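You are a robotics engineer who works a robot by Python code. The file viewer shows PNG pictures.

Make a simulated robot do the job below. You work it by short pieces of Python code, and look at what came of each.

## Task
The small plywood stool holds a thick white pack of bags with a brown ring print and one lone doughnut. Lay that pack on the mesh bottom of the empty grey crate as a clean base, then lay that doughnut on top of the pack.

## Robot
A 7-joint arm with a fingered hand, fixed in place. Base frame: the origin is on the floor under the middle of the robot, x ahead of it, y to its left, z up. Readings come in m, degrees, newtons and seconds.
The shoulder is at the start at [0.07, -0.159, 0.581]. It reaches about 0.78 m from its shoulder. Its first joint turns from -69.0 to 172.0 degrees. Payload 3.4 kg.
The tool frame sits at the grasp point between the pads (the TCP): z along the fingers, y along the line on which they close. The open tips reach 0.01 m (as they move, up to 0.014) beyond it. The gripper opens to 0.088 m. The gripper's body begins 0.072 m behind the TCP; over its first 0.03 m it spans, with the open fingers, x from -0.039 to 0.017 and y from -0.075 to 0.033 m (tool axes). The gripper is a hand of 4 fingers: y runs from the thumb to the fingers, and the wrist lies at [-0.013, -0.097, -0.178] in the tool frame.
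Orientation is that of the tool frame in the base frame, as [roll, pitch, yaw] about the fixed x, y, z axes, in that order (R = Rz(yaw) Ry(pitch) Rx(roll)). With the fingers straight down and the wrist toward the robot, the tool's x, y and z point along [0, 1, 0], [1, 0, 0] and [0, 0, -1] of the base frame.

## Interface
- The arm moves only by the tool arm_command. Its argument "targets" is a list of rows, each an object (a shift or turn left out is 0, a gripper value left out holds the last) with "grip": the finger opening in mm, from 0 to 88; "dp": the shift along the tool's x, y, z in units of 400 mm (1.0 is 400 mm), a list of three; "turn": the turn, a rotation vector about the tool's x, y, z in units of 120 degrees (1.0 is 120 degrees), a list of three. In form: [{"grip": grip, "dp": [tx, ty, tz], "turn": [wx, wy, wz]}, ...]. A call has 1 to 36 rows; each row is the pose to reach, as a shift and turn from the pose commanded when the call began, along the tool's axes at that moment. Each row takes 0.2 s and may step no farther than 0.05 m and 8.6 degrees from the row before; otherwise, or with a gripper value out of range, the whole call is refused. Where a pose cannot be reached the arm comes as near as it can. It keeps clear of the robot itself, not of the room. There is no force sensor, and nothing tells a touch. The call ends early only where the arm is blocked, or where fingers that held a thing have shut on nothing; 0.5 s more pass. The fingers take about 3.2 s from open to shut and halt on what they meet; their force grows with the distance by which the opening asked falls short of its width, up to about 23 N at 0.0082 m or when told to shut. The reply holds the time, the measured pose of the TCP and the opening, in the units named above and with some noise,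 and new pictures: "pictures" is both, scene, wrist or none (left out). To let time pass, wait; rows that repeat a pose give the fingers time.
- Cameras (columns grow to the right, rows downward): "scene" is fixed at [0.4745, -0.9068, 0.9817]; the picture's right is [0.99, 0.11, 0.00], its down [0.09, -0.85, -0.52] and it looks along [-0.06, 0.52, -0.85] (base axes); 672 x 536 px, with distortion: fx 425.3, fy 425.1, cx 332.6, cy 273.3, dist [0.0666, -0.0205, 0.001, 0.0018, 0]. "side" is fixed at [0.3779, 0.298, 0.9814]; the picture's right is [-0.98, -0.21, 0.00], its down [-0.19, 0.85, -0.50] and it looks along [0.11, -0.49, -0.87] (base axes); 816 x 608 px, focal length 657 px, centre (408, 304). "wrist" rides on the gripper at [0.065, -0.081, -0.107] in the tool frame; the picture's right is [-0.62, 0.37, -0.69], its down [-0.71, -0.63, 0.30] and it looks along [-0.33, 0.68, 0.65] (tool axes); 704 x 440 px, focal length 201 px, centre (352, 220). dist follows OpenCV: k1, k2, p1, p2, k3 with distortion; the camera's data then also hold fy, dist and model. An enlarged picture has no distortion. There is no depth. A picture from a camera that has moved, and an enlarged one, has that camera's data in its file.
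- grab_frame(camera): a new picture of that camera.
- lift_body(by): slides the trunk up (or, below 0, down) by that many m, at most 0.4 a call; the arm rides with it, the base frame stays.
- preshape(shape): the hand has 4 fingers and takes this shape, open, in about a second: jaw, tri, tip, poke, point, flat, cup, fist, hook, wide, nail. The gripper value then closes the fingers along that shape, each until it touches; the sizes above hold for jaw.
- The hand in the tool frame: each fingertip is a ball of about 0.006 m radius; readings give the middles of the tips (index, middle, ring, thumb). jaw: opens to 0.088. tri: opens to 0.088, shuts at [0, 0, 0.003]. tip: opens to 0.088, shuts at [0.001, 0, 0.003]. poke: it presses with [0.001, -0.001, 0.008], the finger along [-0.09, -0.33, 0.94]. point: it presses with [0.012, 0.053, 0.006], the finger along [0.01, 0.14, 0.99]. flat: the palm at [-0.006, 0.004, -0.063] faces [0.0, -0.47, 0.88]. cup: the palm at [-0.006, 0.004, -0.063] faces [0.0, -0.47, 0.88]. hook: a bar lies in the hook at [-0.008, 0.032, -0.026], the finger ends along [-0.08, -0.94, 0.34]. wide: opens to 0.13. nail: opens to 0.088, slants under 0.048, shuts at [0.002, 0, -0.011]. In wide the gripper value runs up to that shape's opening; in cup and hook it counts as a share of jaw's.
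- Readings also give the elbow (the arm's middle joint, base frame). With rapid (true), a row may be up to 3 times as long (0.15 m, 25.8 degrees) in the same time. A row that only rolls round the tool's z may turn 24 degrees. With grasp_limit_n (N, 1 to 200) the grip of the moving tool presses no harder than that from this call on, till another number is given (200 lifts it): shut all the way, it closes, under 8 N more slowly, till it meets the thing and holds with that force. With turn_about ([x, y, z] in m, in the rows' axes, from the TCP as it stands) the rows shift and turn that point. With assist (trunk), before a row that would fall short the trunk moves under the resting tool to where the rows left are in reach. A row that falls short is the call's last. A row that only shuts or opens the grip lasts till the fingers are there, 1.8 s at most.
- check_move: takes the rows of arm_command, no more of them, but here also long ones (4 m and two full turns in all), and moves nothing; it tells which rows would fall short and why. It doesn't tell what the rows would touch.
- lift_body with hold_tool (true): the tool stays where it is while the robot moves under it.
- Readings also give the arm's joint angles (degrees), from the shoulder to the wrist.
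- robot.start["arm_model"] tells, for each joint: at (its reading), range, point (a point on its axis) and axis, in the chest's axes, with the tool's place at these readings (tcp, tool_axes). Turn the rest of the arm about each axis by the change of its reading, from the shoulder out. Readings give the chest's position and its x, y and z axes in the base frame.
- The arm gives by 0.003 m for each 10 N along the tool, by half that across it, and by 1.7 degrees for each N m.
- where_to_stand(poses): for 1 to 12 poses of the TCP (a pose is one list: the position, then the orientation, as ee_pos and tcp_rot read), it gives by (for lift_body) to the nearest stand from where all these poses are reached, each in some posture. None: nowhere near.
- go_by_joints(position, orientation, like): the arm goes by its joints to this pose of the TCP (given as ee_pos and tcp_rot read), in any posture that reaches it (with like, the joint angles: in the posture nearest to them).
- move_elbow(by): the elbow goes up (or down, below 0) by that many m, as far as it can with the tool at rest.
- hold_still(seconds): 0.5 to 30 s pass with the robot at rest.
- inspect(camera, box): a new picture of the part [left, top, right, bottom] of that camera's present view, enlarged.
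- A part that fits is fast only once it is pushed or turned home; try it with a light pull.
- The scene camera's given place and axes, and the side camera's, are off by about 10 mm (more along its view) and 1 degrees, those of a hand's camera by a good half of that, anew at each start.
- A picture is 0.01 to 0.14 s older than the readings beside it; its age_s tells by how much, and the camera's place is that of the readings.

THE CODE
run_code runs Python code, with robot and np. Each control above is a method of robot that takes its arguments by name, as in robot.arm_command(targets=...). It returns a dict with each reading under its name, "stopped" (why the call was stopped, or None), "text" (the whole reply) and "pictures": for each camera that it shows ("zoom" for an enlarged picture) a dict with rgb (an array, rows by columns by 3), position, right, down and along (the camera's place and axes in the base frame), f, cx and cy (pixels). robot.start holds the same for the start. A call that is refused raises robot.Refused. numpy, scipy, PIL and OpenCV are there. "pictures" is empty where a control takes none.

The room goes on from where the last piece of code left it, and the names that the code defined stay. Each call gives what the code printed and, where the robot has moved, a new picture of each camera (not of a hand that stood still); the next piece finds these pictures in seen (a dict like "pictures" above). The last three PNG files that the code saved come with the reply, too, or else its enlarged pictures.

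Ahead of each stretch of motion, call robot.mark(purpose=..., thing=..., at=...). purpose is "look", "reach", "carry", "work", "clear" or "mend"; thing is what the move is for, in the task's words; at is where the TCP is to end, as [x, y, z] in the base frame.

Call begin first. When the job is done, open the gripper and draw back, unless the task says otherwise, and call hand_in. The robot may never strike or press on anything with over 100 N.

Request:
begin()

```text
The code runs in /workdir/runs/start0.
clock: 0.0
ee_pos: [0.3193, -0.2929, 0.3033]
tcp_rot: [-180.0, -0.2, 90.0]
grip_width: 0.0875
shape: jaw
fingertips: [[0.0047, 0.0489, 0.002], [-0.0091, 0.0501, 0.0029], [-0.0233, 0.0502, 0.0002], [0.0004, -0.0494, 0.0007]]
joint angles: [131.1, 4.8, -39.2, 143.6, -47.1, 58.8, 21.0]
elbow: [0.2927, -0.1982, 0.7466]
trunk travel left (down, up): [-0.204, 0.636]
chest position: [0.0001, 0.0008, 0.5813]
chest axes: [[1.0, -0.0002, -0.0003], [0.0002, 1.0, 0.0012], [0.0003, -0.0012, 1.0]]
at 0 s; pictures: scene, wrist, side
```

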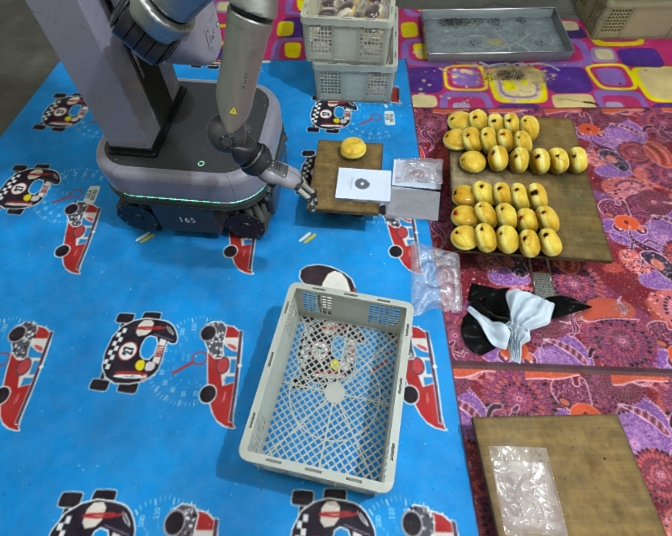

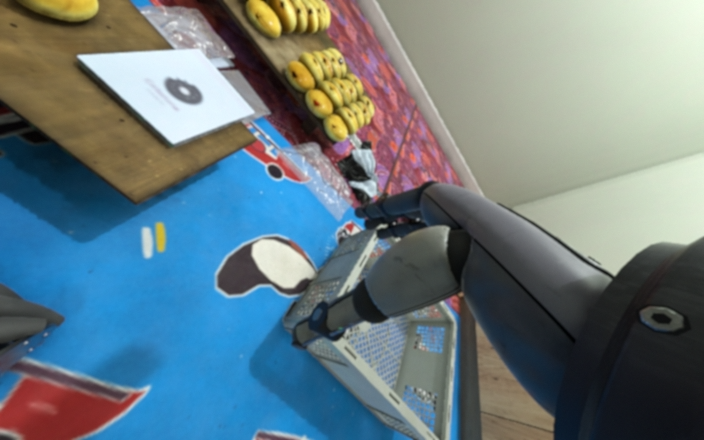

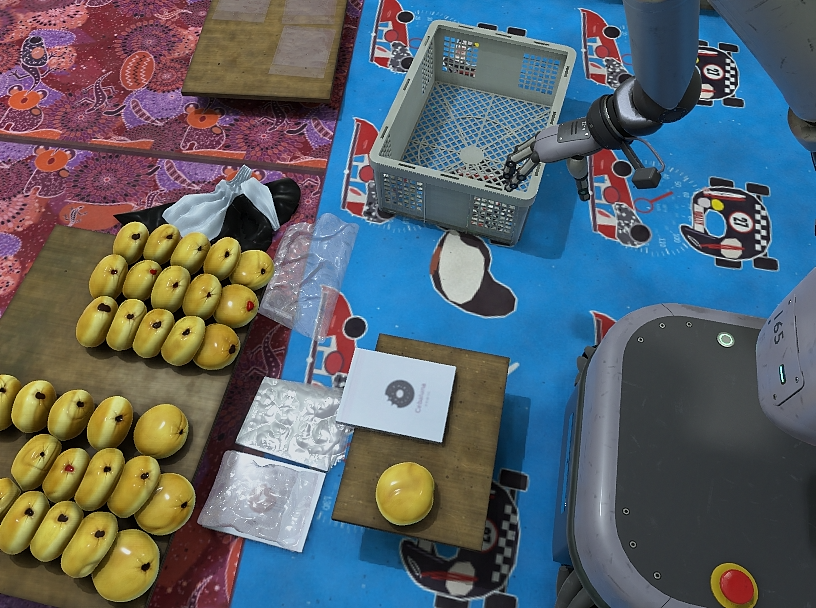

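```python
import numpy as np, cv2
from PIL import Image
print(robot.start.keys())
print(robot.start['arm_model'])
for k,v in robot.start['pictures'].items():
    print(k,{a:b for a,b in v.items() if a!='rgb'})
def save(p,n): Image.fromarray(p['rgb']).save(n)
z1=robot.inspect(camera='side',box=[310,320,530,560]); print(z1['text'])
z2=robot.inspect(camera='scene',box=[295,125,415,230]); 
z3=robot.inspect(camera='wrist',box=[0,0,300,210]); 
for z,n in ((z1,'z1'),(z2,'z2'),(z3,'z3')):
    p=z['pictures']['zoom']; print({a:b for a,b in p.items() if a!='rgb'},p['rgb'].shape); save(p,n+'.png')
```

```text
dict_keys(['stopped', 'text', 'clock', 'ee_pos', 'tcp_rot', 'grip_width', 'shape', 'fingertips', 'joint angles', 'elbow', 'trunk travel left (down, up)', 'chest position', 'chest axes', 'pictures', 'arm_model'])
{'at': [131.14, 4.81, -39.23, 143.6, -47.07, 58.76, 21.02], 'range': [[-66.0, 170.0], [-23.0, 147.0], [-147.0, 147.0], [2.0, 144.0], [-164.0, 164.0], [-115.0, 115.0], [-172.0, 172.0]], 'point': [[0.0698, -0.0915, 0.0004], [0.0698, -0.1581, 0.0005], [0.1327, -0.1651, 0.0555], [0.2931, -0.1994, 0.1663], [0.2862, -0.2441, 0.0796], [0.2216, -0.3052, -0.0981], [0.2547, -0.3052, -0.1421]], 'axis': [[0.0, -1.0, 0.0012], [0.6582, -0.0009, -0.7529], [0.7502, -0.0831, 0.656], [0.4652, 0.7713, -0.4343], [-0.325, -0.3076, -0.8943], [0.2861, -0.9333, 0.217], [0.6021, -0.0011, -0.7984]], 'slides': [False, False, False, False, False, False, False], 'tcp': [0.3185, -0.2928, -0.2759], 'tool_axes': [[0.0004, 1.0, -0.0011], [1.0, -0.0003, 0.0004], [0.0004, -0.0011, -1.0]]}
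scene {'position': array([ 0.4745, -0.9068,  0.9817]), 'right': array([0.9941, 0.1085, 0.    ]), 'down': array([ 0.0924, -0.8463, -0.5247]), 'along': array([-0.0569,  0.5216, -0.8513]), 'f': 425.3, 'cx': 332.6, 'cy': 273.3, 'fy': 425.1, 'dist': array([ 0.0666, -0.0205,  0.001 ,  0.0018,  0.    ]), 'model': 'radial', 'age_s': 0.023}
wrist {'position': array([ 0.2372, -0.2301,  0.4111]), 'right': array([ 0.3706, -0.6201,  0.6915]), 'down': array([-0.6308, -0.7144, -0.3027]), 'along': array([ 0.6817, -0.3241, -0.656 ]), 'f': 200.9, 'cx': 352.0, 'cy': 220.0, 'age_s': 0.046}
side {'position': array([0.3779, 0.298 , 0.9814]), 'right': array([-0.9767, -0.2148,  0.    ]), 'down': array([-0.1862,  0.8467, -0.4984]), 'along': array([ 0.1071, -0.4868, -0.8669]), 'f': 656.9, 'cx': 408.0, 'cy': 304.0, 'age_s': 0.037}
2.53 times; it has an f, cx and cy of its own
{'position': array([0.3779, 0.298 , 0.9814]), 'right': array([-0.9767, -0.2148,  0.    ]), 'down': array([-0.1862,  0.8467, -0.4984]), 'along': array([ 0.1071, -0.4868, -0.8669]), 'f': 1664.1, 'cx': 377.6, 'cy': -40.5, 'age_s': 0.037} (608, 816, 3)
{'position': array([ 0.4745, -0.9068,  0.9817]), 'right': array([0.9941, 0.1085, 0.    ]), 'down': array([ 0.0924, -0.8463, -0.5247]), 'along': array([-0.0569,  0.5216, -0.8513]), 'f': 2194.9, 'cx': 221.2, 'cy': 760.4, 'age_s': 0.023} (538, 672, 3)
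{'position': array([ 0.2372, -0.2301,  0.4111]), 'right': array([ 0.3706, -0.6201,  0.6915]), 'down': array([-0.6308, -0.7144, -0.3027]), 'along': array([ 0.6817, -0.3241, -0.656 ]), 'f': 421.0, 'cx': 737.5, 'cy': 461.0, 'age_s': 0.046} (440, 704, 3)
at 0 s; pictures: z1.png, z2.png, z3.png
```

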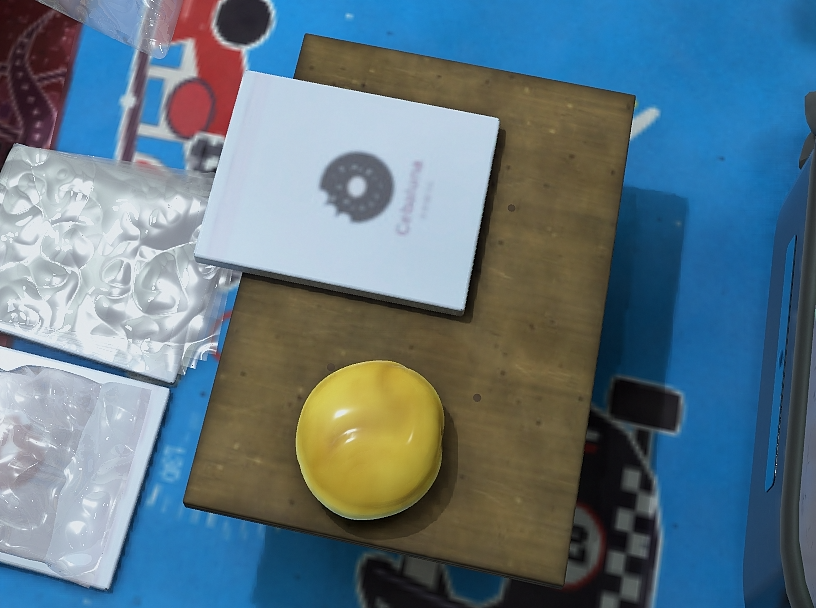

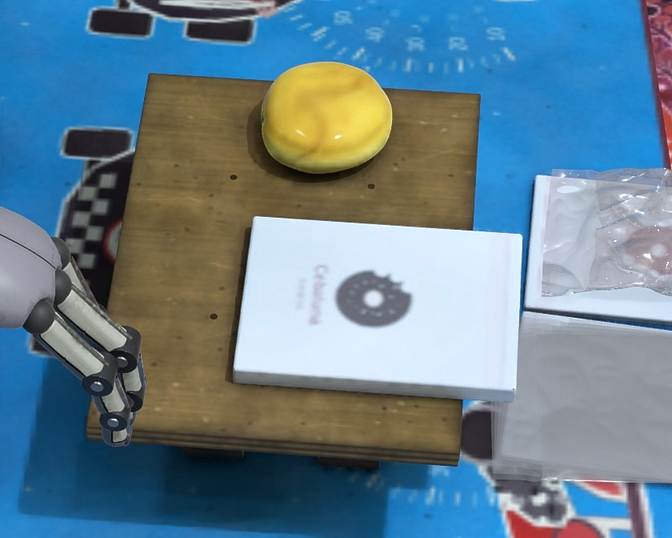

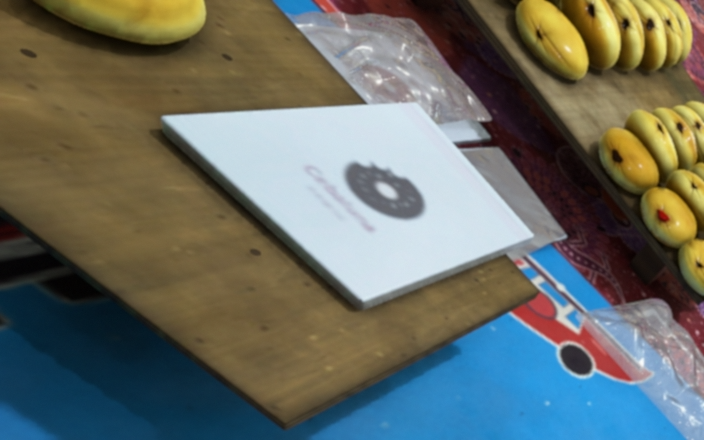

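```python
Z1,Z2,Z3=[z['pictures']['zoom'] for z in (z1,z2,z3)]
def ray(p,uv):
    u,v=uv
    if 'dist' in p:
        K=np.array([[p['f'],0,p['cx']],[0,p.get('fy',p['f']),p['cy']],[0,0,1]])
        x,y=cv2.undistortPoints(np.array([[[u,v]]],float),K,np.array(p['dist']))[0,0]
    else: x,y=(u-p['cx'])/p['f'],(v-p['cy'])/p['f']
    d=x*np.array(p['right'])+y*np.array(p['down'])+np.array(p['along'])
    return np.array(p['position']),d/np.linalg.norm(d)
def tri(*obs):
    A=np.zeros((3,3));b=np.zeros(3);rs=[ray(*o) for o in obs]
    for o,d in rs:
        M=np.eye(3)-np.outer(d,d);A+=M;b+=M@o
    X=np.linalg.solve(A,b)
    return X,[round(float(np.linalg.norm(np.cross(X-o,d))),4) for o,d in rs]
def onz(p,uv,z):
    o,d=ray(p,uv);return o+d*(z-o[2])/d[2]
def proj(p,X):
    v=np.array(X)-p['position'];x,y=v@p['right']/(v@p['along']),v@p['down']/(v@p['along'])
    if 'dist' in p:
        k1,k2,p1,p2,k3=p['dist'];r2=x*x+y*y;s=1+k1*r2+k2*r2*r2
        x,y=x*s+2*p1*x*y+p2*(r2+2*x*x),y*s+p1*(r2+2*y*y)+2*p2*x*y
    return np.array([p['cx']+p['f']*x,p['cy']+p['f']*y])
np.set_printoptions(precision=4,suppress=True)
pts={'A':[(464,309),(253,217),(161,116)],'B':[(499,119),(234,369),(362,301)],'C':[(245,70),(516,389),(534,236)],'D':[(195,256),(522,235),(416,102)],
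's_n-':[(635,96),(88,425),(285,425)],'s_f-':[(305,34),(459,450),(538,292)],'s_f+':[(184,503),(480,94),None],'s_n+':[(566,584),(149,73),None],
'nail1':[(512,208),(213.5,316),(256,253)],'nail2':[(477,398),(233.5,177),(28,53)],'ring':[(357,187),(373,298),(386,190)]}
for k,v in pts.items():
    print(k,tri((Z1,v[0]),(Z2,v[1])), tri((Z1,v[0]),(Z2,v[1]),(Z3,v[2])) if v[2] else '')
c1=robot.inspect(camera='side',box=[350,10,600,255])['pictures']['zoom']
c2=robot.inspect(camera='scene',box=[215,270,440,505])['pictures']['zoom']
c3=robot.inspect(camera='wrist',box=[260,190,500,440])['pictures']['zoom']
save(c1,'c1.png');save(c2,'c2.png');save(c3,'c3.png')
```

```text
A (array([0.3936, 0.003 , 0.086 ]), [0.0002, 0.0002]) (array([0.3933, 0.0089, 0.0979]), [0.0019, 0.0127, 0.0137])
B (array([ 0.3952, -0.1133,  0.0885]), [0.0003, 0.0003]) (array([ 0.3954, -0.1062,  0.0951]), [0.0037, 0.0097, 0.0117])
C (array([ 0.5473, -0.1117,  0.0897]), [0.0015, 0.0015]) (array([ 0.5474, -0.1061,  0.0974]), [0.0019, 0.0098, 0.0107])
D (array([0.5463, 0.0054, 0.0863]), [0.0012, 0.0012]) (array([0.5453, 0.0104, 0.0978]), [0.0011, 0.012, 0.0125])
s_n- (array([ 0.3196, -0.1508,  0.077 ]), [0.0008, 0.0008]) (array([ 0.3191, -0.1438,  0.0801]), [0.005, 0.0075, 0.0105])
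s_f- (array([ 0.5198, -0.148 ,  0.0791]), [0.0015, 0.0015]) (array([ 0.5201, -0.1424,  0.0843]), [0.0027, 0.008, 0.0094])
s_f+ (array([0.5181, 0.1342, 0.0716]), [0.0011, 0.0011]) 
s_n+ (array([0.316 , 0.1311, 0.0712]), [0.0014, 0.0014]) 
nail1 (array([ 0.3783, -0.0652,  0.0763]), [0.0, 0.0]) (array([ 0.3782, -0.0584,  0.0845]), [0.0033, 0.0105, 0.0123])
nail2 (array([0.3776, 0.0465, 0.0735]), [0.0, 0.0]) (array([0.377 , 0.0517, 0.0862]), [0.0018, 0.0129, 0.0138])
ring (array([ 0.4664, -0.0538,  0.0886]), [0.001, 0.001]) (array([ 0.4661, -0.0476,  0.0981]), [0.0023, 0.0112, 0.0123])
at 0 s; pictures: c1.png, c2.png, c3.png
```

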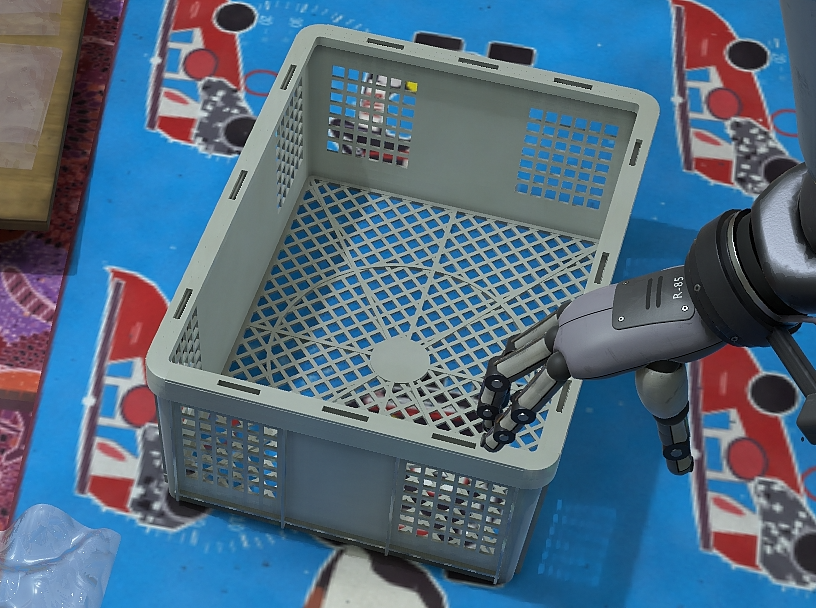

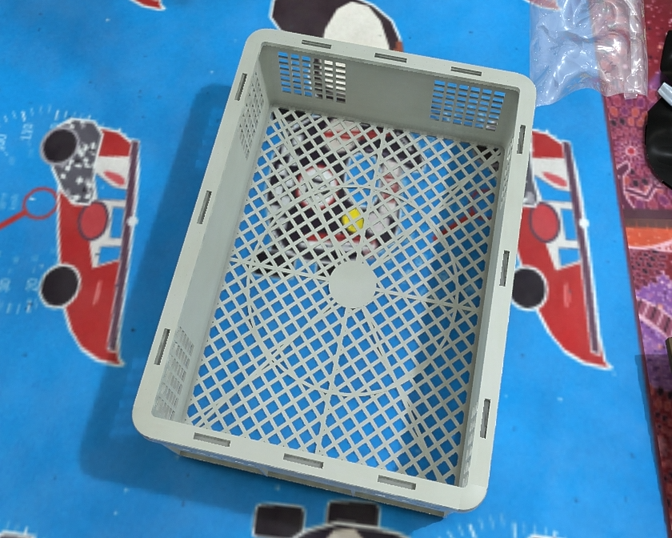

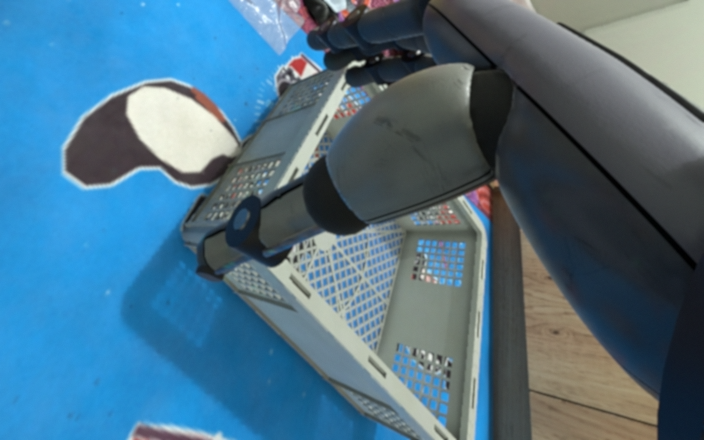

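```python
h1=robot.inspect(camera='side',box=[485,100,625,215])['pictures']['zoom']
h2=robot.inspect(camera='scene',box=[225,135,335,225])['pictures']['zoom']
h3=robot.inspect(camera='wrist',box=[270,180,460,360])['pictures']['zoom']
from scipy.spatial.transform import Rotation as Rot
def RM(rpy): return Rot.from_euler('xyz',rpy,degrees=True).as_matrix()
S=robot.start
R0=RM(S['tcp_rot']);P0=np.array(S['ee_pos'])
tipsW=[P0+R0@np.array(t) for t in S['fingertips']]
def overlay(p,Xs,n,col=(255,0,0)):
    im=p['rgb'].copy()
    for X in Xs:
        u=proj(p,X);cv2.circle(im,(int(round(u[0])),int(round(u[1]))),2,col,-1)
    Image.fromarray(im).save(n)
for p,n in((h1,'h1.png'),(h2,'h2.png'),(h3,'h3.png')):
    overlay(p,tipsW,n);print([proj(p,X) for X in tipsW], p['f'])
```

```text
[array([168.8459, 460.2505]), array([171.2243, 420.5882]), array([179.9791, 371.6269]), array([564.2691, 509.7478])] 3472.9
[array([542.6284, 330.3765]), array([540.9884, 361.6614]), array([535.6577, 387.1302]), array([267.0781, 314.4308])] 2556.8
[array([343.8038,  76.2551]), array([365.0832, 101.72  ]), array([392.1464, 125.793 ]), array([215.5765, 343.1724])] 491.2
at 0 s; pictures: h1.png, h2.png, h3.png
```

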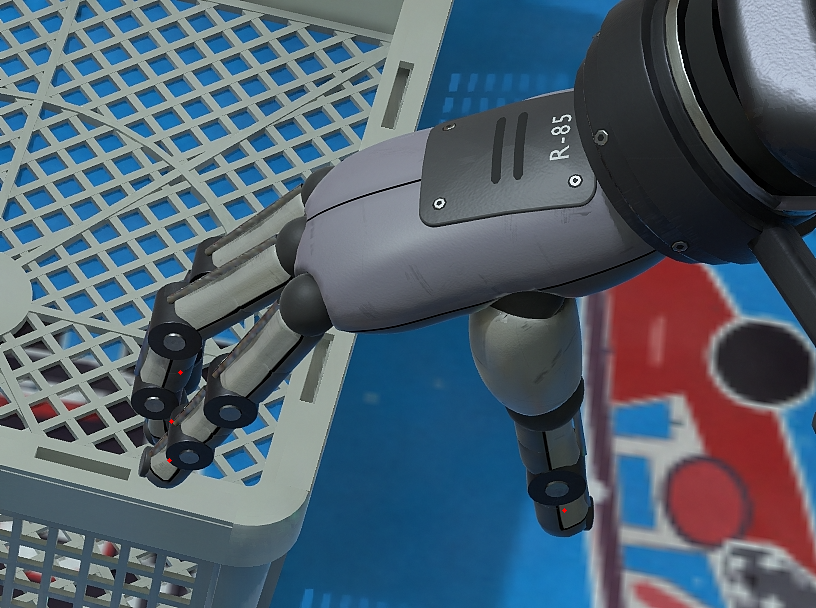

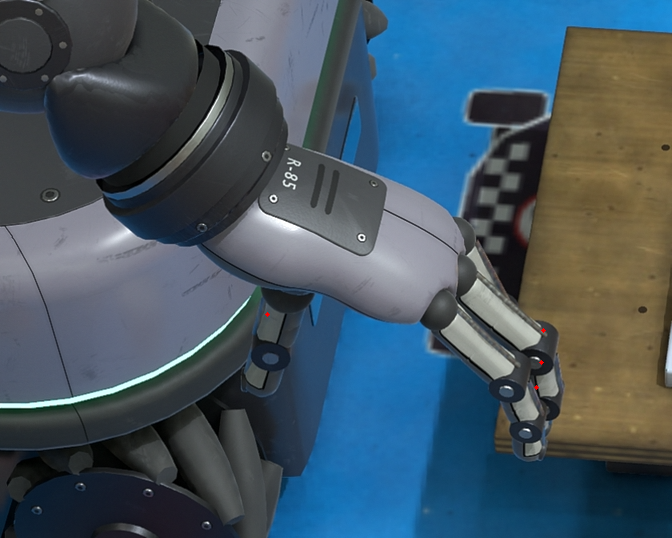

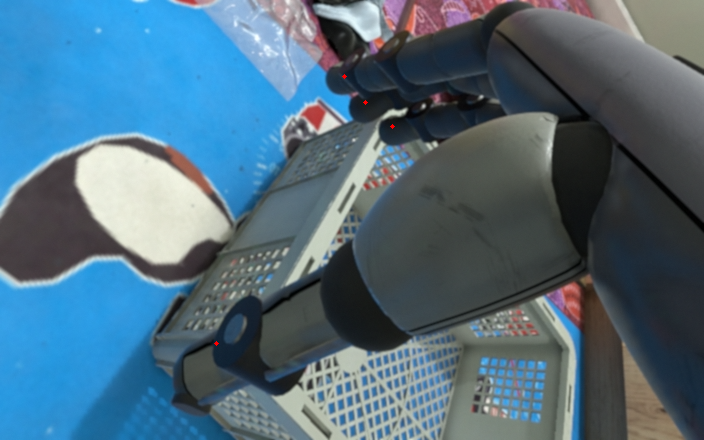

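```python
f1=robot.inspect(camera='side',box=[290,210,560,410])['pictures']['zoom']
f2=robot.inspect(camera='scene',box=[280,190,440,320])['pictures']['zoom']
f3=robot.inspect(camera='wrist',box=[100,120,380,310])['pictures']['zoom']
save(f1,'f1.png');save(f2,'f2.png');save(f3,'f3.png')
```

```text
at 0 s; pictures: f1.png, f2.png, f3.png
```

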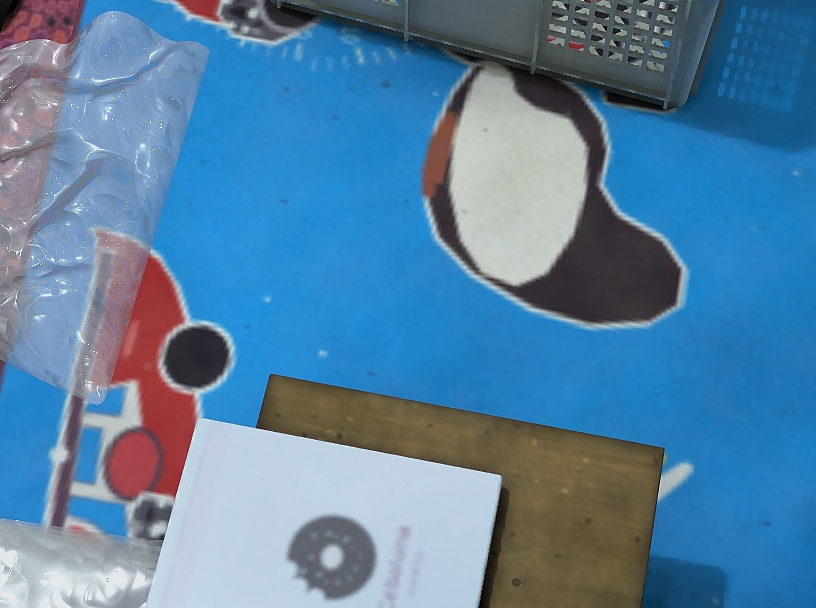

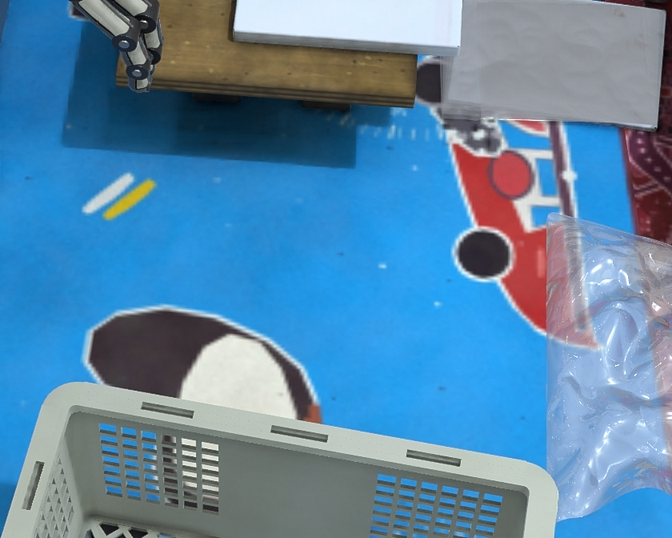

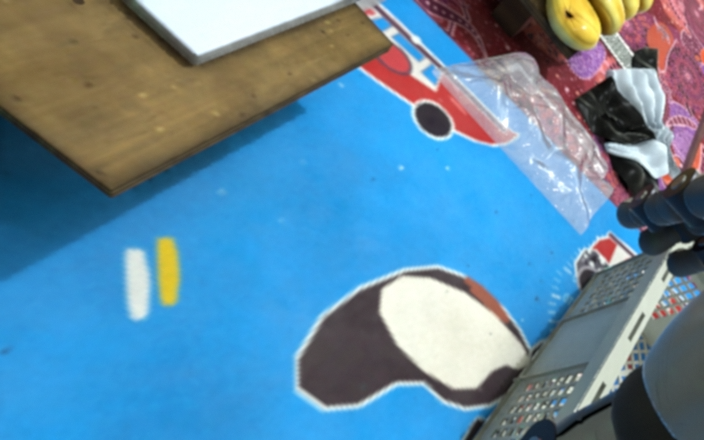

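```python
from scipy.optimize import least_squares
OBS=[] # (name, cam, pic, uv, sigma_px_in_native)
def add(n,cam,p,uv,s=1.5): OBS.append((n,cam,p,np.array(uv,float),s))
for k,v in pts.items():
    for cam,p,uv in zip(('side','scene','wrist'),(Z1,Z2,Z3),v):
        if uv: add(k,cam,p,uv,2.5 if k.startswith('s_') else 1.5)
cr={'m1':[(385,44),(397,483)],'m2':[(478,63),(303,460)],'m3':[(573,83),(211,439)],
'px1':[(289,77),(485,418)],'px2':[(238,184),(504,268)],'px3':[(184,303),(522,138)],
'py1':[(239,387),(466,71),(320,124)],'py2':[(345,414),(390,58)],'py3':[(453,441),(315,45)],
'mx1':[(636,152),(162,346)],'mx2':[(601,268),(204,207),(376,366)],'mx3':[(562,397),(242,87),(300,288)],'disc':[(400,359),(351,284)]}
for k,v in cr.items():
    for cam,p,uv in zip(('side','scene','wrist'),(c1,c2,c3),v): add(k,cam,p,uv,2)
fl={'wheel':[(196,356),(484,253),(433,120)],'dot1':[(323,353),(383,266),(401,168)],'dot2':[(266,299),(438,304),(447,169)],'wtip':[(688,469),(88,209),(138,315)],'knob':[(59,455),(569,175),(414,39)]}
for k,v in fl.items():
    for cam,p,uv in zip(('side','scene','wrist'),(f1,f2,f3),v): add(k,cam,p,uv,2)
hs={'h1':[(439,204),(374,183)],'h2':[(449,127),(361,237)],'h3':[(601,137),(266,156)]}
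for k,v in hs.items():
    for cam,p,uv in zip(('side','scene'),(h1,h2),v): add(k,cam,p,uv,2)
KN={'index':tipsW[0],'middle':tipsW[1],'ringf':tipsW[2],'thumb':tipsW[3]}
add('index','side',h1,(162,466),6);add('thumb','side',h1,(563,515),6);add('ringf','scene',h2,(531,445),5);add('thumb','scene',h2,(261,377),5)
add('index','wrist',h3,(343,80),3);add('middle','wrist',h3,(365,106),3);add('ringf','wrist',h3,(394,130),3);add('thumb','wrist',h3,(203,375),10)
names=sorted({o[0] for o in OBS}-set(KN))
X0={n:tri(*[(o[2],o[3]) for o in OBS if o[0]==n])[0] for n in names}
cams=['side','scene','wrist']
def corr(p,c):
    # c: shift and rotation in the camera's own axes
    B=np.array([p['right'],p['down'],p['along']]).T
    B2=B@Rot.from_rotvec(c[3:]).as_matrix()
    q=dict(p);q['position']=p['position']+B@c[:3];q['right'],q['down'],q['along']=B2.T
    return q
def res(x):
    C={c:x[6*i:6*i+6] for i,c in enumerate(cams)}
    X={n:x[18+3*i:21+3*i] for i,n in enumerate(names)};X.update(KN)
    zs,zp,zr,zf=x[-4:]
    r=[]
    for n,cam,p,uv,s in OBS: r+=list((proj(corr(p,C[cam]),X[n])-uv)/s)
    for c in cams:
        k=0.6 if c=='wrist' else 1
        r+=list(C[c][:3]/(np.array([.007,.007,.012])*k))+list(C[c][3:]/np.radians(.7*k))
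    for n in names:
        if n in fl: r.append((X[n][2]-zf)/0.0005)
        if n.startswith('s_') or n.startswith('nail'): r.append((X[n][2]-zs)/0.0005)
        if n in('A','B','C','D','ring'): r.append((X[n][2]-zp)/0.0005)
        if n in cr and n!='disc': r.append((X[n][2]-zr)/0.0005)
    r.append((zf-0.002)/0.004)
    return np.array(r)
x0=np.r_[np.zeros(18),np.concatenate([X0[n] for n in names]),.08,.09,.15,0]
sol=least_squares(res,x0,loss='soft_l1')
x=sol.x;CC={c:x[6*i:6*i+6] for i,c in enumerate(cams)}
X={n:x[18+3*i:21+3*i] for i,n in enumerate(names)}
for c in cams: print(c,CC[c][:3],np.degrees(CC[c][3:]))
for n in names: print(n,X[n])
print(x[-4:],np.sqrt(np.mean(sol.fun**2)),np.abs(sol.fun).max())
```

```text
side [-0.0025 -0.0044  0.0039] [-0.1108  0.2344  0.2986]
scene [ 0.0053 -0.0077 -0.0014] [ 0.719  -0.2919  0.3795]
wrist [ 0.0001 -0.0009  0.0078] [0.2563 0.1806 0.1039]
A [0.394  0.0089 0.1135]
B [ 0.3947 -0.1047  0.1134]
C [ 0.5439 -0.1044  0.1134]
D [0.543  0.0101 0.1133]
disc [ 0.4441 -0.6074  0.0082]
dot1 [ 0.5067 -0.2079  0.0038]
dot2 [ 0.5452 -0.2351  0.0037]
h1 [ 0.3195 -0.2931  0.3986]
h2 [ 0.3195 -0.3174  0.3985]
h3 [ 0.2882 -0.3028  0.4163]
knob [ 0.6322 -0.1169  0.0038]
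m1 [ 0.4995 -0.7982  0.1459]
m2 [ 0.4255 -0.7901  0.146 ]
m3 [ 0.3514 -0.7826  0.146 ]
mx1 [ 0.2979 -0.7164  0.146 ]
mx2 [ 0.3111 -0.5934  0.146 ]
mx3 [ 0.3241 -0.4705  0.1459]
nail1 [ 0.3786 -0.0578  0.1019]
nail2 [0.3784 0.0512 0.1019]
px1 [ 0.5651 -0.7444  0.146 ]
px2 [ 0.5782 -0.6216  0.146 ]
px3 [ 0.5908 -0.4983  0.146 ]
py1 [ 0.5367 -0.4323  0.1459]
py2 [ 0.4634 -0.4245  0.146 ]
py3 [ 0.3897 -0.417   0.1459]
ring [ 0.4648 -0.0468  0.1136]
s_f+ [0.5158 0.1355 0.1019]
s_f- [ 0.5166 -0.1398  0.1019]
s_n+ [0.3186 0.134  0.1019]
s_n- [ 0.3202 -0.1415  0.1018]
wheel [ 0.5748 -0.1909  0.0038]
wtip [ 0.2997 -0.1804  0.0037]
[0.1019 0.1134 0.146  0.0038] 1.5901884232258217 19.950429147231915
at 0 s; pictures: none, as the robot has not moved
```

```python
def report():
    XX=dict(X);XX.update(KN);bad=[]
    for i,(n,cam,p,uv,s) in enumerate(OBS):
        e=proj(corr(p,CC[cam]),XX[n])-uv
        if np.abs(e/s).max()>2: print(i,n,cam,e)
        if np.abs(e/s).max()>4: bad.append(i)
    return bad
bad=report()
OBS=[o for i,o in enumerate(OBS) if i not in bad]
sol=least_squares(res,x,loss='soft_l1')
x=sol.x;CC={c:x[6*i:6*i+6] for i,c in enumerate(cams)}
X={n:x[18+3*i:21+3*i] for i,n in enumerate(names)}
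report()
for c in cams: print(c,CC[c][:3],np.degrees(CC[c][3:]))
for n in 'A B C D disc s_f+ s_f- s_n+ s_n-'.split(): print(n,X[n])
print(x[-4:])
cov=np.linalg.inv(sol.jac.T@sol.jac);i=names.index('ring');print(np.sqrt(np.diag(cov))[18+3*i:21+3*i])
e1=robot.inspect(camera='scene',box=[320,160,410,230])['pictures']['zoom'];save(e1,'e1.png')
e2=robot.inspect(camera='side',box=[320,390,470,540])['pictures']['zoom'];save(e2,'e2.png')
e3=robot.inspect(camera='wrist',box=[150,70,290,160])['pictures']['zoom'];save(e3,'e3.png')
```

```text
45 py1 wrist [ 24.5201 -39.9009]
side [-0.0028 -0.004   0.0035] [-0.0942  0.2451  0.2791]
scene [ 0.0056 -0.0085 -0.0015] [ 0.6839 -0.3047  0.3753]
wrist [ 0.0003 -0.0009  0.0079] [0.2332 0.124  0.1186]
A [0.394  0.009  0.1134]
B [ 0.3947 -0.1046  0.1133]
C [ 0.5439 -0.1043  0.1133]
D [0.543  0.0102 0.1132]
disc [ 0.4442 -0.6074  0.0084]
s_f+ [0.5157 0.1357 0.1017]
s_f- [ 0.5166 -0.1397  0.1018]
s_n+ [0.3185 0.1341 0.1018]
s_n- [ 0.3202 -0.1414  0.1017]
[0.1018 0.1133 0.1463 0.0036]
[0.0019 0.0023 0.002 ]
at 0 s; pictures: e1.png, e2.png, e3.png
```

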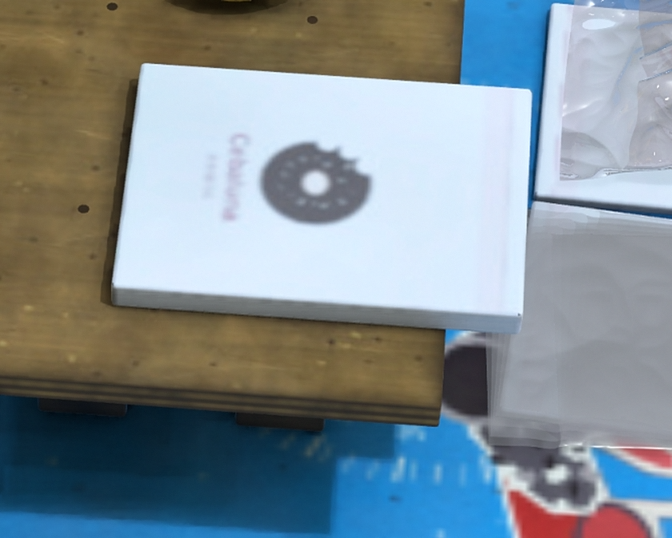

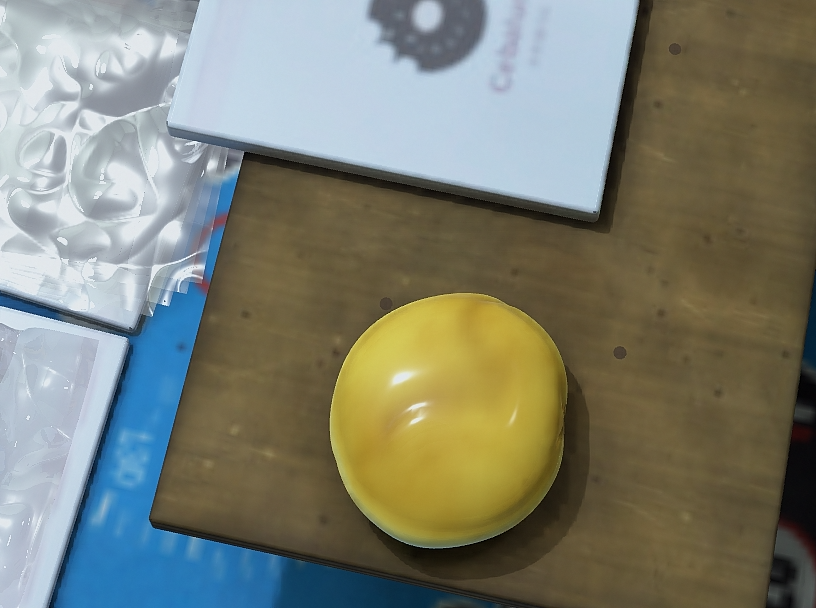

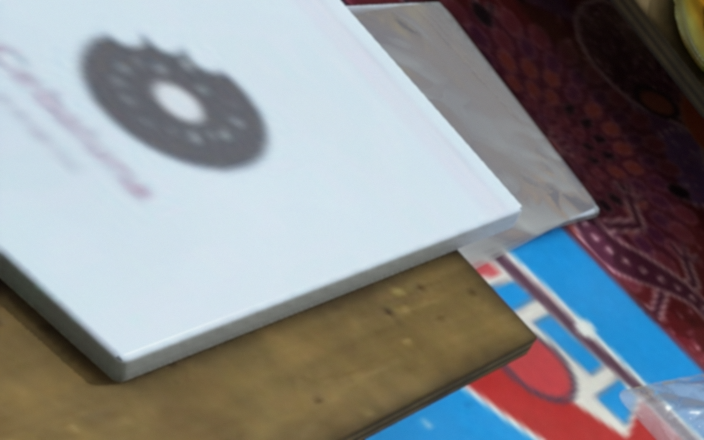

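```python
def cp(p,cam): return corr(p,CC[cam])
def contour(p,seed):
    hsv=cv2.cvtColor(cv2.GaussianBlur(p['rgb'],(3,3),0),cv2.COLOR_RGB2HSV)
    m=((hsv[...,0]>15)&(hsv[...,0]<45)&(hsv[...,2]>140)&(hsv[...,1]>130)).astype(np.uint8)
    return m
# hand-picked silhouette points
sil_side=[(331,420),(345,360),(385,315),(460,293),(520,310),(555,350),(568,400),(558,460),(520,516),(440,548),(380,528),(345,480)]
sil_scene=[(261,118),(272,84),(295,67),(330,61),(365,71),(386,95),(393,120),(385,146),(362,165),(325,173),(290,166),(269,148)]
def ell_res(q):
    c=q[:3];Sx=np.diag(1/np.array([q[3],q[4],q[2]-0.1018]));r=[]
    for p,uvs in((cp(e2,'side'),sil_side),(cp(Z2,'scene'),sil_scene)):
        for uv in uvs:
            o,d=ray(p,uv);o=Sx@(o-c);d=Sx@d;d/=np.linalg.norm(d);r.append(np.linalg.norm(np.cross(o,d))-1)
    return r
s=least_squares(ell_res,[.435,.085,.12,.04,.04]);print(s.x,np.round(s.fun,2))
AM=S['arm_model']
def fk(q,chest=np.array([0,0.0008,0.5813]),full=False):
    R=np.eye(3);t=np.zeros(3);P=[]
    for i in range(7):
        p=np.array(AM['point'][i]);a=np.array(AM['axis'][i]);a=a/np.linalg.norm(a)
        P.append(R@p+t+chest)
        Ri=Rot.from_rotvec(a*np.radians(q[i]-AM['at'][i])).as_matrix()
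        t=t+R@(p-Ri@p);R=R@Ri
    T=R@np.array(AM['tcp'])+t+chest;Rt=R@np.array(AM['tool_axes']).T
    return (T,Rt,P) if full else (T,Rt)
def Rh(h): return RM([180,0,90+h]) # heading of tool y
def row(Pc,Rc,P,R,g=None):
    d={'dp':list(map(float,Rc.T@(np.array(P)-Pc)/0.4)),'turn':list(map(float,np.degrees(Rot.from_matrix(Rc.T@R).as_rotvec())/120))}
    if g is not None: d['grip']=float(g)
    return d
for name,h1_,h2_ in(('A',90,-6),('B',-90,-96),('C',90,-96)):
    poses=[[.469,-.0475,.10,180,0,90+h1_],[.469,-.0475,.22,180,0,90+h1_],[.444,-.607,.22,180,0,90+h2_],[.444,-.607,.008,180,0,90+h2_]]
    print(name,robot.where_to_stand(poses=poses)['text'])
    rows=[row(P0,R0,p[:3],RM(p[3:])) for p in [poses[1]]+poses]
    print(robot.check_move(targets=rows)['text'])
```

```text
[0.4282 0.0871 0.1195 0.0379 0.0416] [-0.   -0.   -0.03 -0.05 -0.01  0.01 -0.   -0.02 -0.03 -0.01  0.   -0.02
 -0.01  0.02  0.02  0.01  0.02 -0.02  0.01  0.03  0.02  0.01  0.04  0.03]
A by: None
would fall short: row 5 (row 5: the arm is stretched; short by 0.164 m and 0.0 degrees; the last pose is in reach with the trunk moved by -0.2 m; with assist the robot looks for a place from which the rows are in reach)
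fingertips at the last pose, as now bent (base frame): [[0.492, -0.608, 0.008], [0.492, -0.623, 0.007], [0.491, -0.636, 0.01], [0.394, -0.603, 0.009]]
B by: None
would fall short: row 1, 5 (row 1: joint 4 at its end (1 is at the shoulder); short by 0.29 m and 88.0 degrees; the last pose is in reach with the trunk moved by -0.15 m; with assist the robot looks for a place from which the rows are in reach)
fingertips at the last pose, as now bent (base frame): [[0.443, -0.658, 0.008], [0.429, -0.657, 0.007], [0.415, -0.656, 0.01], [0.448, -0.559, 0.009]]
C by: None
would fall short: row 5 (row 5: the arm is stretched; short by 0.129 m and 0.0 degrees; the last pose is in reach with the trunk moved by -0.15 m; with assist the robot looks for a place from which the rows are in reach)
fingertips at the last pose, as now bent (base frame): [[0.443, -0.658, 0.008], [0.429, -0.657, 0.007], [0.415, -0.656, 0.01], [0.448, -0.559, 0.009]]
at 0 s; pictures: scene, wrist, side
```

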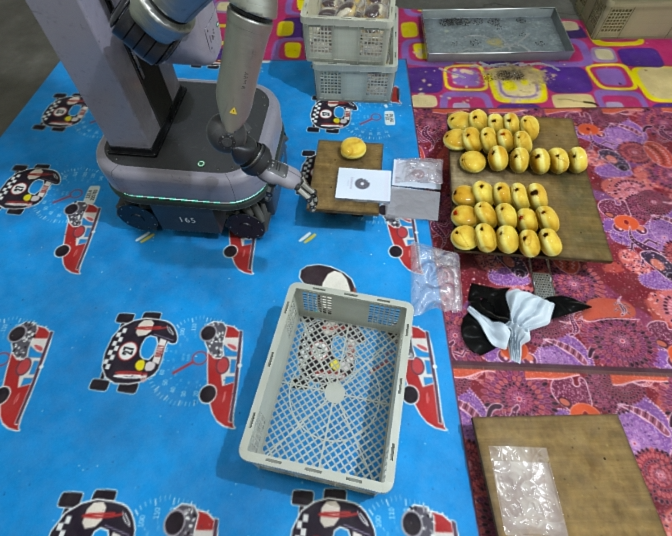

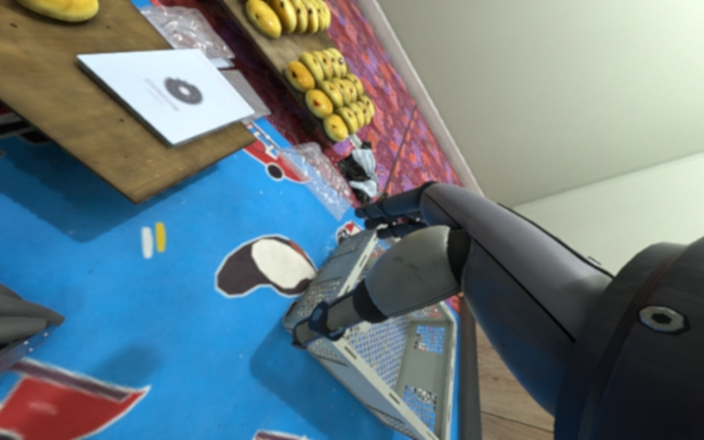

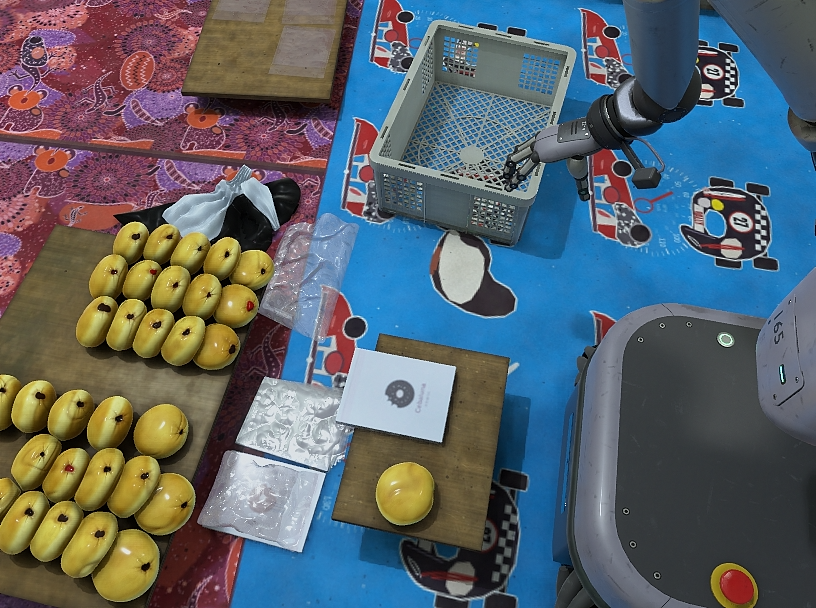

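```python
def ws(ps): return robot.where_to_stand(poses=ps)['text']
for h in (90,-90):
    for z in (.10,.2):
        for h2,pl in ((-96,[.444,-.607]),(-96,[.445,-.58]),(-6,[.445,-.56]),(-50,[.445,-.58])):
            print(h,z,h2,pl,ws([[.469,-.0475,z,180,0,90+h],pl+[.005,180,0,90+h2]]))
for h2,pl in ((-96,[.444,-.607]),(-96,[.445,-.58]),(-6,[.445,-.56]),(-50,[.445,-.58])):
    print(h2,pl,ws([pl+[.005,180,0,90+h2]]),ws([pl+[.03,180,0,90+h2]]),ws([pl+[.2,180,0,90+h2]]))
```

```text
90 0.1 -96 [0.444, -0.607] by: None
90 0.1 -96 [0.445, -0.58] by: -0.2
90 0.1 -6 [0.445, -0.56] by: -0.2
90 0.1 -50 [0.445, -0.58] by: -0.2
90 0.2 -96 [0.444, -0.607] by: None
90 0.2 -96 [0.445, -0.58] by: -0.2
90 0.2 -6 [0.445, -0.56] by: -0.2
90 0.2 -50 [0.445, -0.58] by: -0.2
-90 0.1 -96 [0.444, -0.607] by: None
-90 0.1 -96 [0.445, -0.58] by: -0.2
-90 0.1 -6 [0.445, -0.56] by: -0.2
-90 0.1 -50 [0.445, -0.58] by: -0.2
-90 0.2 -96 [0.444, -0.607] by: None
-90 0.2 -96 [0.445, -0.58] by: -0.2
-90 0.2 -6 [0.445, -0.56] by: -0.2
-90 0.2 -50 [0.445, -0.58] by: -0.2
-96 [0.444, -0.607] by: None by: -0.2 by: -0.2
-96 [0.445, -0.58] by: -0.2 by: -0.2 by: -0.2
-6 [0.445, -0.56] by: -0.2 by: -0.2 by: -0.2
-50 [0.445, -0.58] by: -0.2 by: -0.2 by: -0.2
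at 0 s; pictures: scene, wrist, side
```

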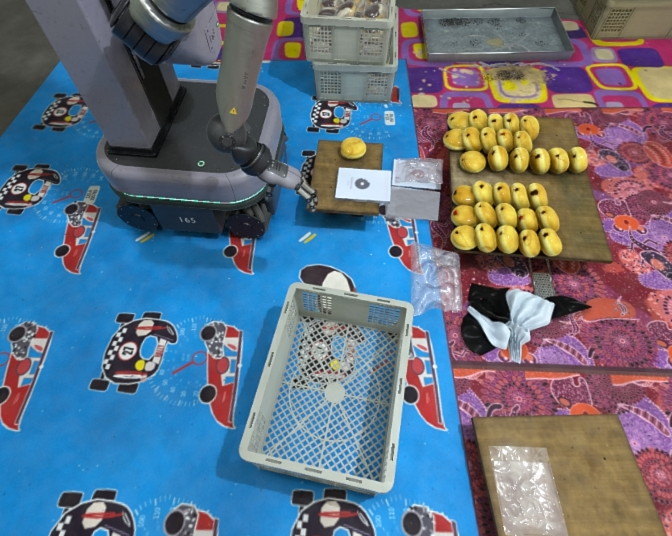

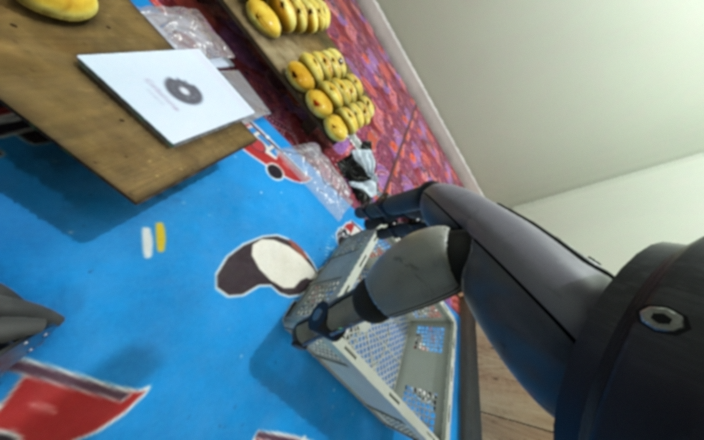

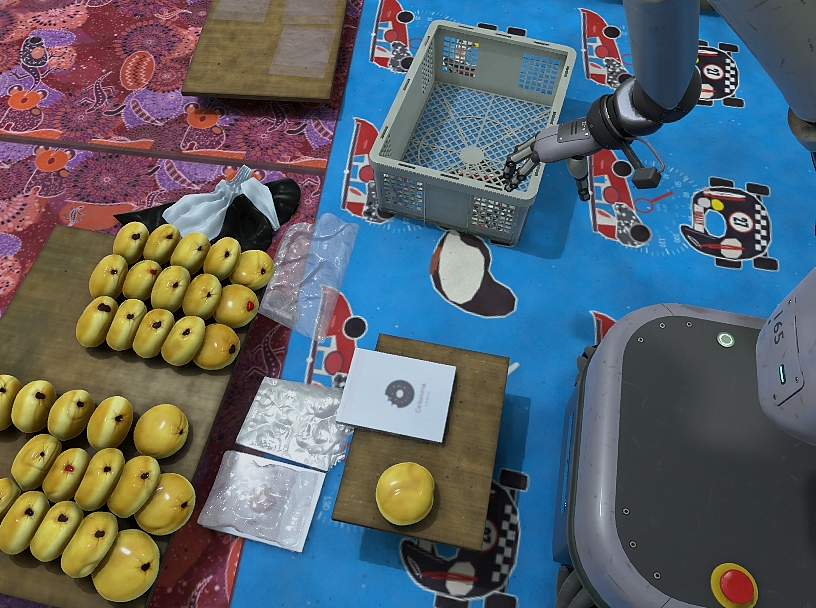

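```python
robot.mark(purpose='reach',thing='white pack of bags',at=[0.469,-0.047,0.10])
r=robot.preshape(shape='wide');print(r['text'])
Pc=np.array(r['ee_pos']);Rc=RM(r['tcp_rot'])
h1=robot.inspect(camera='side',box=[470,90,630,225])['pictures']['zoom']
h2=robot.inspect(camera='scene',box=[200,110,340,230])['pictures']['zoom']
def tipsw(r): return [np.array(r['ee_pos'])+RM(r['tcp_rot'])@np.array(t) for t in r['fingertips']]
overlay(cp(h1,'side'),tipsw(r),'h1.png');overlay(cp(h2,'scene'),tipsw(r),'h2.png')
```

```text
clock: 0.9
ee_pos: [0.3195, -0.2932, 0.3036]
tcp_rot: [-180.0, -0.2, 90.0]
grip_width: 0.1269
shape: wide
fingertips: [[0.0048, 0.0681, -0.0101], [-0.0097, 0.0699, -0.0098], [-0.0231, 0.0701, -0.0133], [-0.0014, -0.07, -0.0116]]
joint angles: [131.2, 4.9, -39.3, 143.5, -47.3, 58.7, 21.2]
elbow: [0.2929, -0.1996, 0.7486]
trunk travel left (down, up): [-0.204, 0.636]
chest position: [0.0001, 0.0008, 0.5813]
chest axes: [[1.0, 0.0, -0.0003], [0.0, 1.0, 0.0012], [0.0003, -0.0012, 1.0]]
at 1 s; pictures: scene, wrist, side, h1.png, h2.png
```

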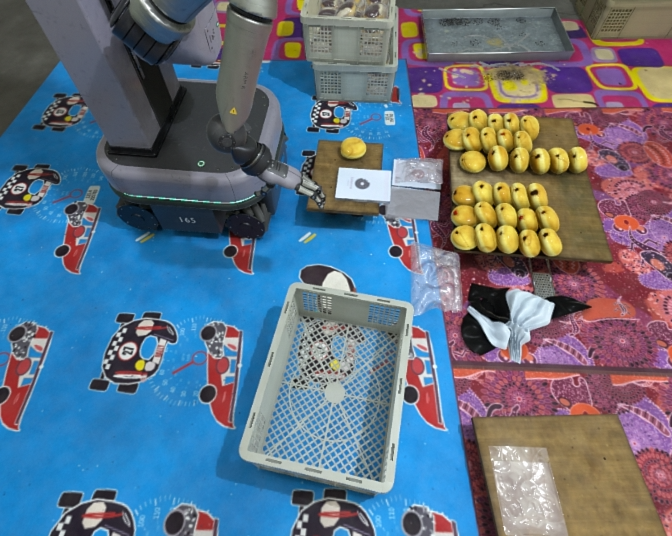

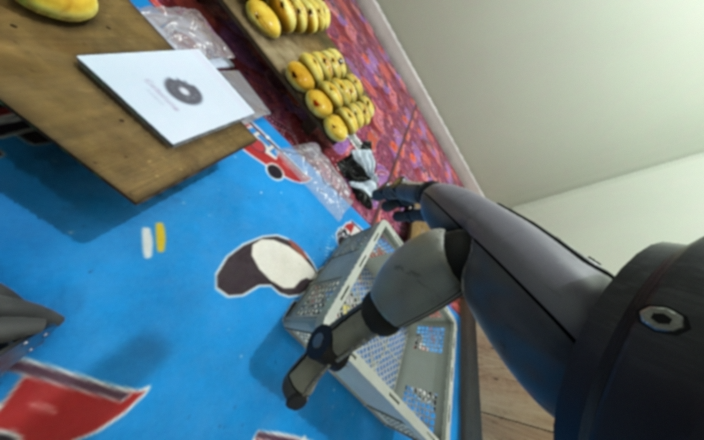

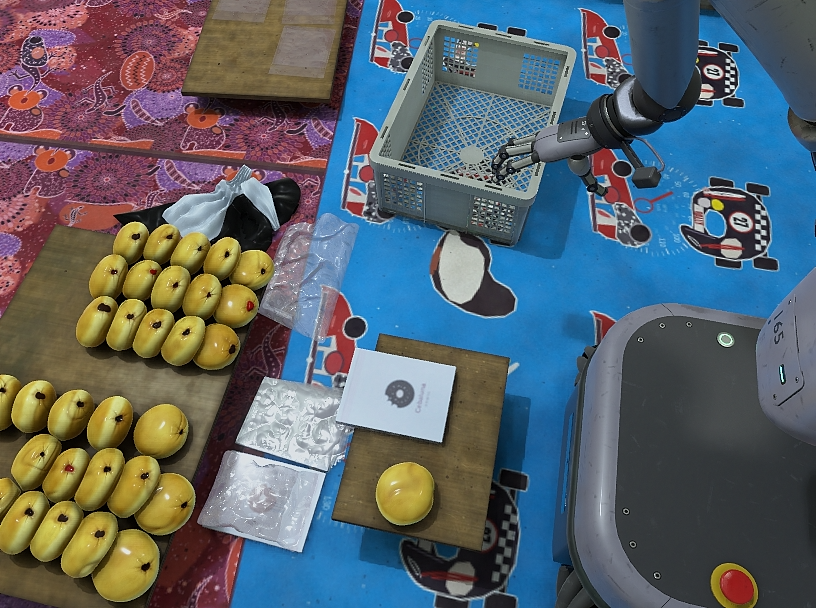

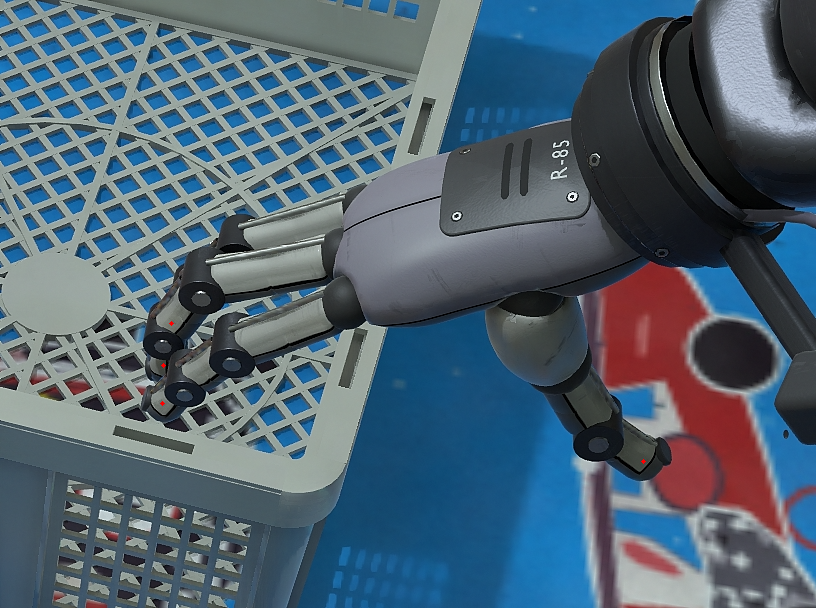

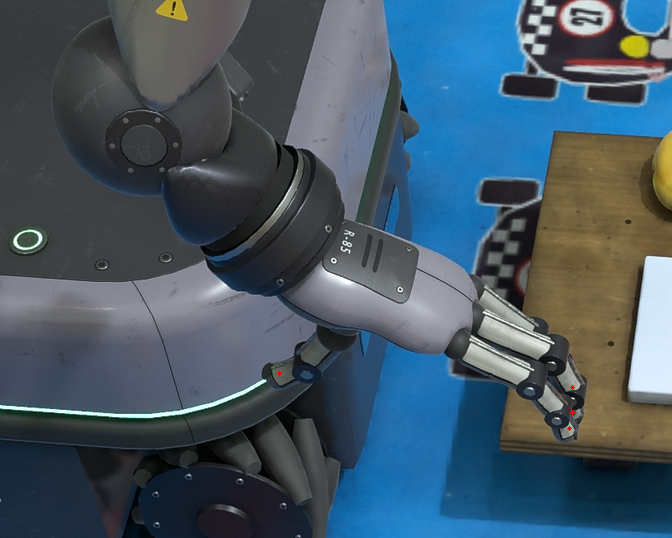

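```python
t1=robot.inspect(camera='side',box=[520,135,640,225])['pictures']['zoom']
t2=robot.inspect(camera='scene',box=[245,155,335,225])['pictures']['zoom']
t3=robot.inspect(camera='wrist',box=[250,160,500,430])['pictures']['zoom']
overlay(cp(t1,'side'),tipsw(r),'t1.png');overlay(cp(t2,'scene'),tipsw(r),'t2.png');overlay(cp(t3,'wrist'),tipsw(r),'t3.png')
def ony(p,uv,y):
    o,d=ray(p,uv);return o+d*(y-o[1])/d[1]
def tool(Xw): return Rc.T@(Xw-Pc)
for n,uv,xx in(('thumbIP',(598,440),-.0014+.0075),('idxDIP',(185,395),.0048+.0065),('idxPIP',(231,364),.0048+.007),('midDIP',(163,347),-.0097+.0065),('midPIP',(201,298),-.0097+.007),('idxMCP',(344,303),.006)):
    print(n,tool(ony(cp(h1,'side'),uv,Pc[1]+xx)))
for n,uv,xx in(('thumbIP',(307,375),-.0014-.0075),('ringDIP',(562,419),-.0231-.0065),('ringPIP',(530,391),-.0231-.007),('ringMCP',(458,346),-.028)):
    print(n,tool(ony(cp(h2,'scene'),uv,Pc[1]+xx)))
```

```text
thumbIP [ 0.0062 -0.0543 -0.0257]
idxDIP [ 0.0114  0.0621 -0.0224]
idxPIP [ 0.0119  0.051  -0.0388]
midDIP [-0.0031  0.0708 -0.0247]
midPIP [-0.0025  0.0626 -0.0475]
idxMCP [ 0.0062  0.0241 -0.0636]
thumbIP [-0.0088 -0.0538 -0.0203]
ringDIP [-0.0295  0.0682 -0.0268]
ringPIP [-0.0299  0.0545 -0.0443]
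ringMCP [-0.0278  0.0236 -0.0673]
at 1 s; pictures: t1.png, t2.png, t3.png
```

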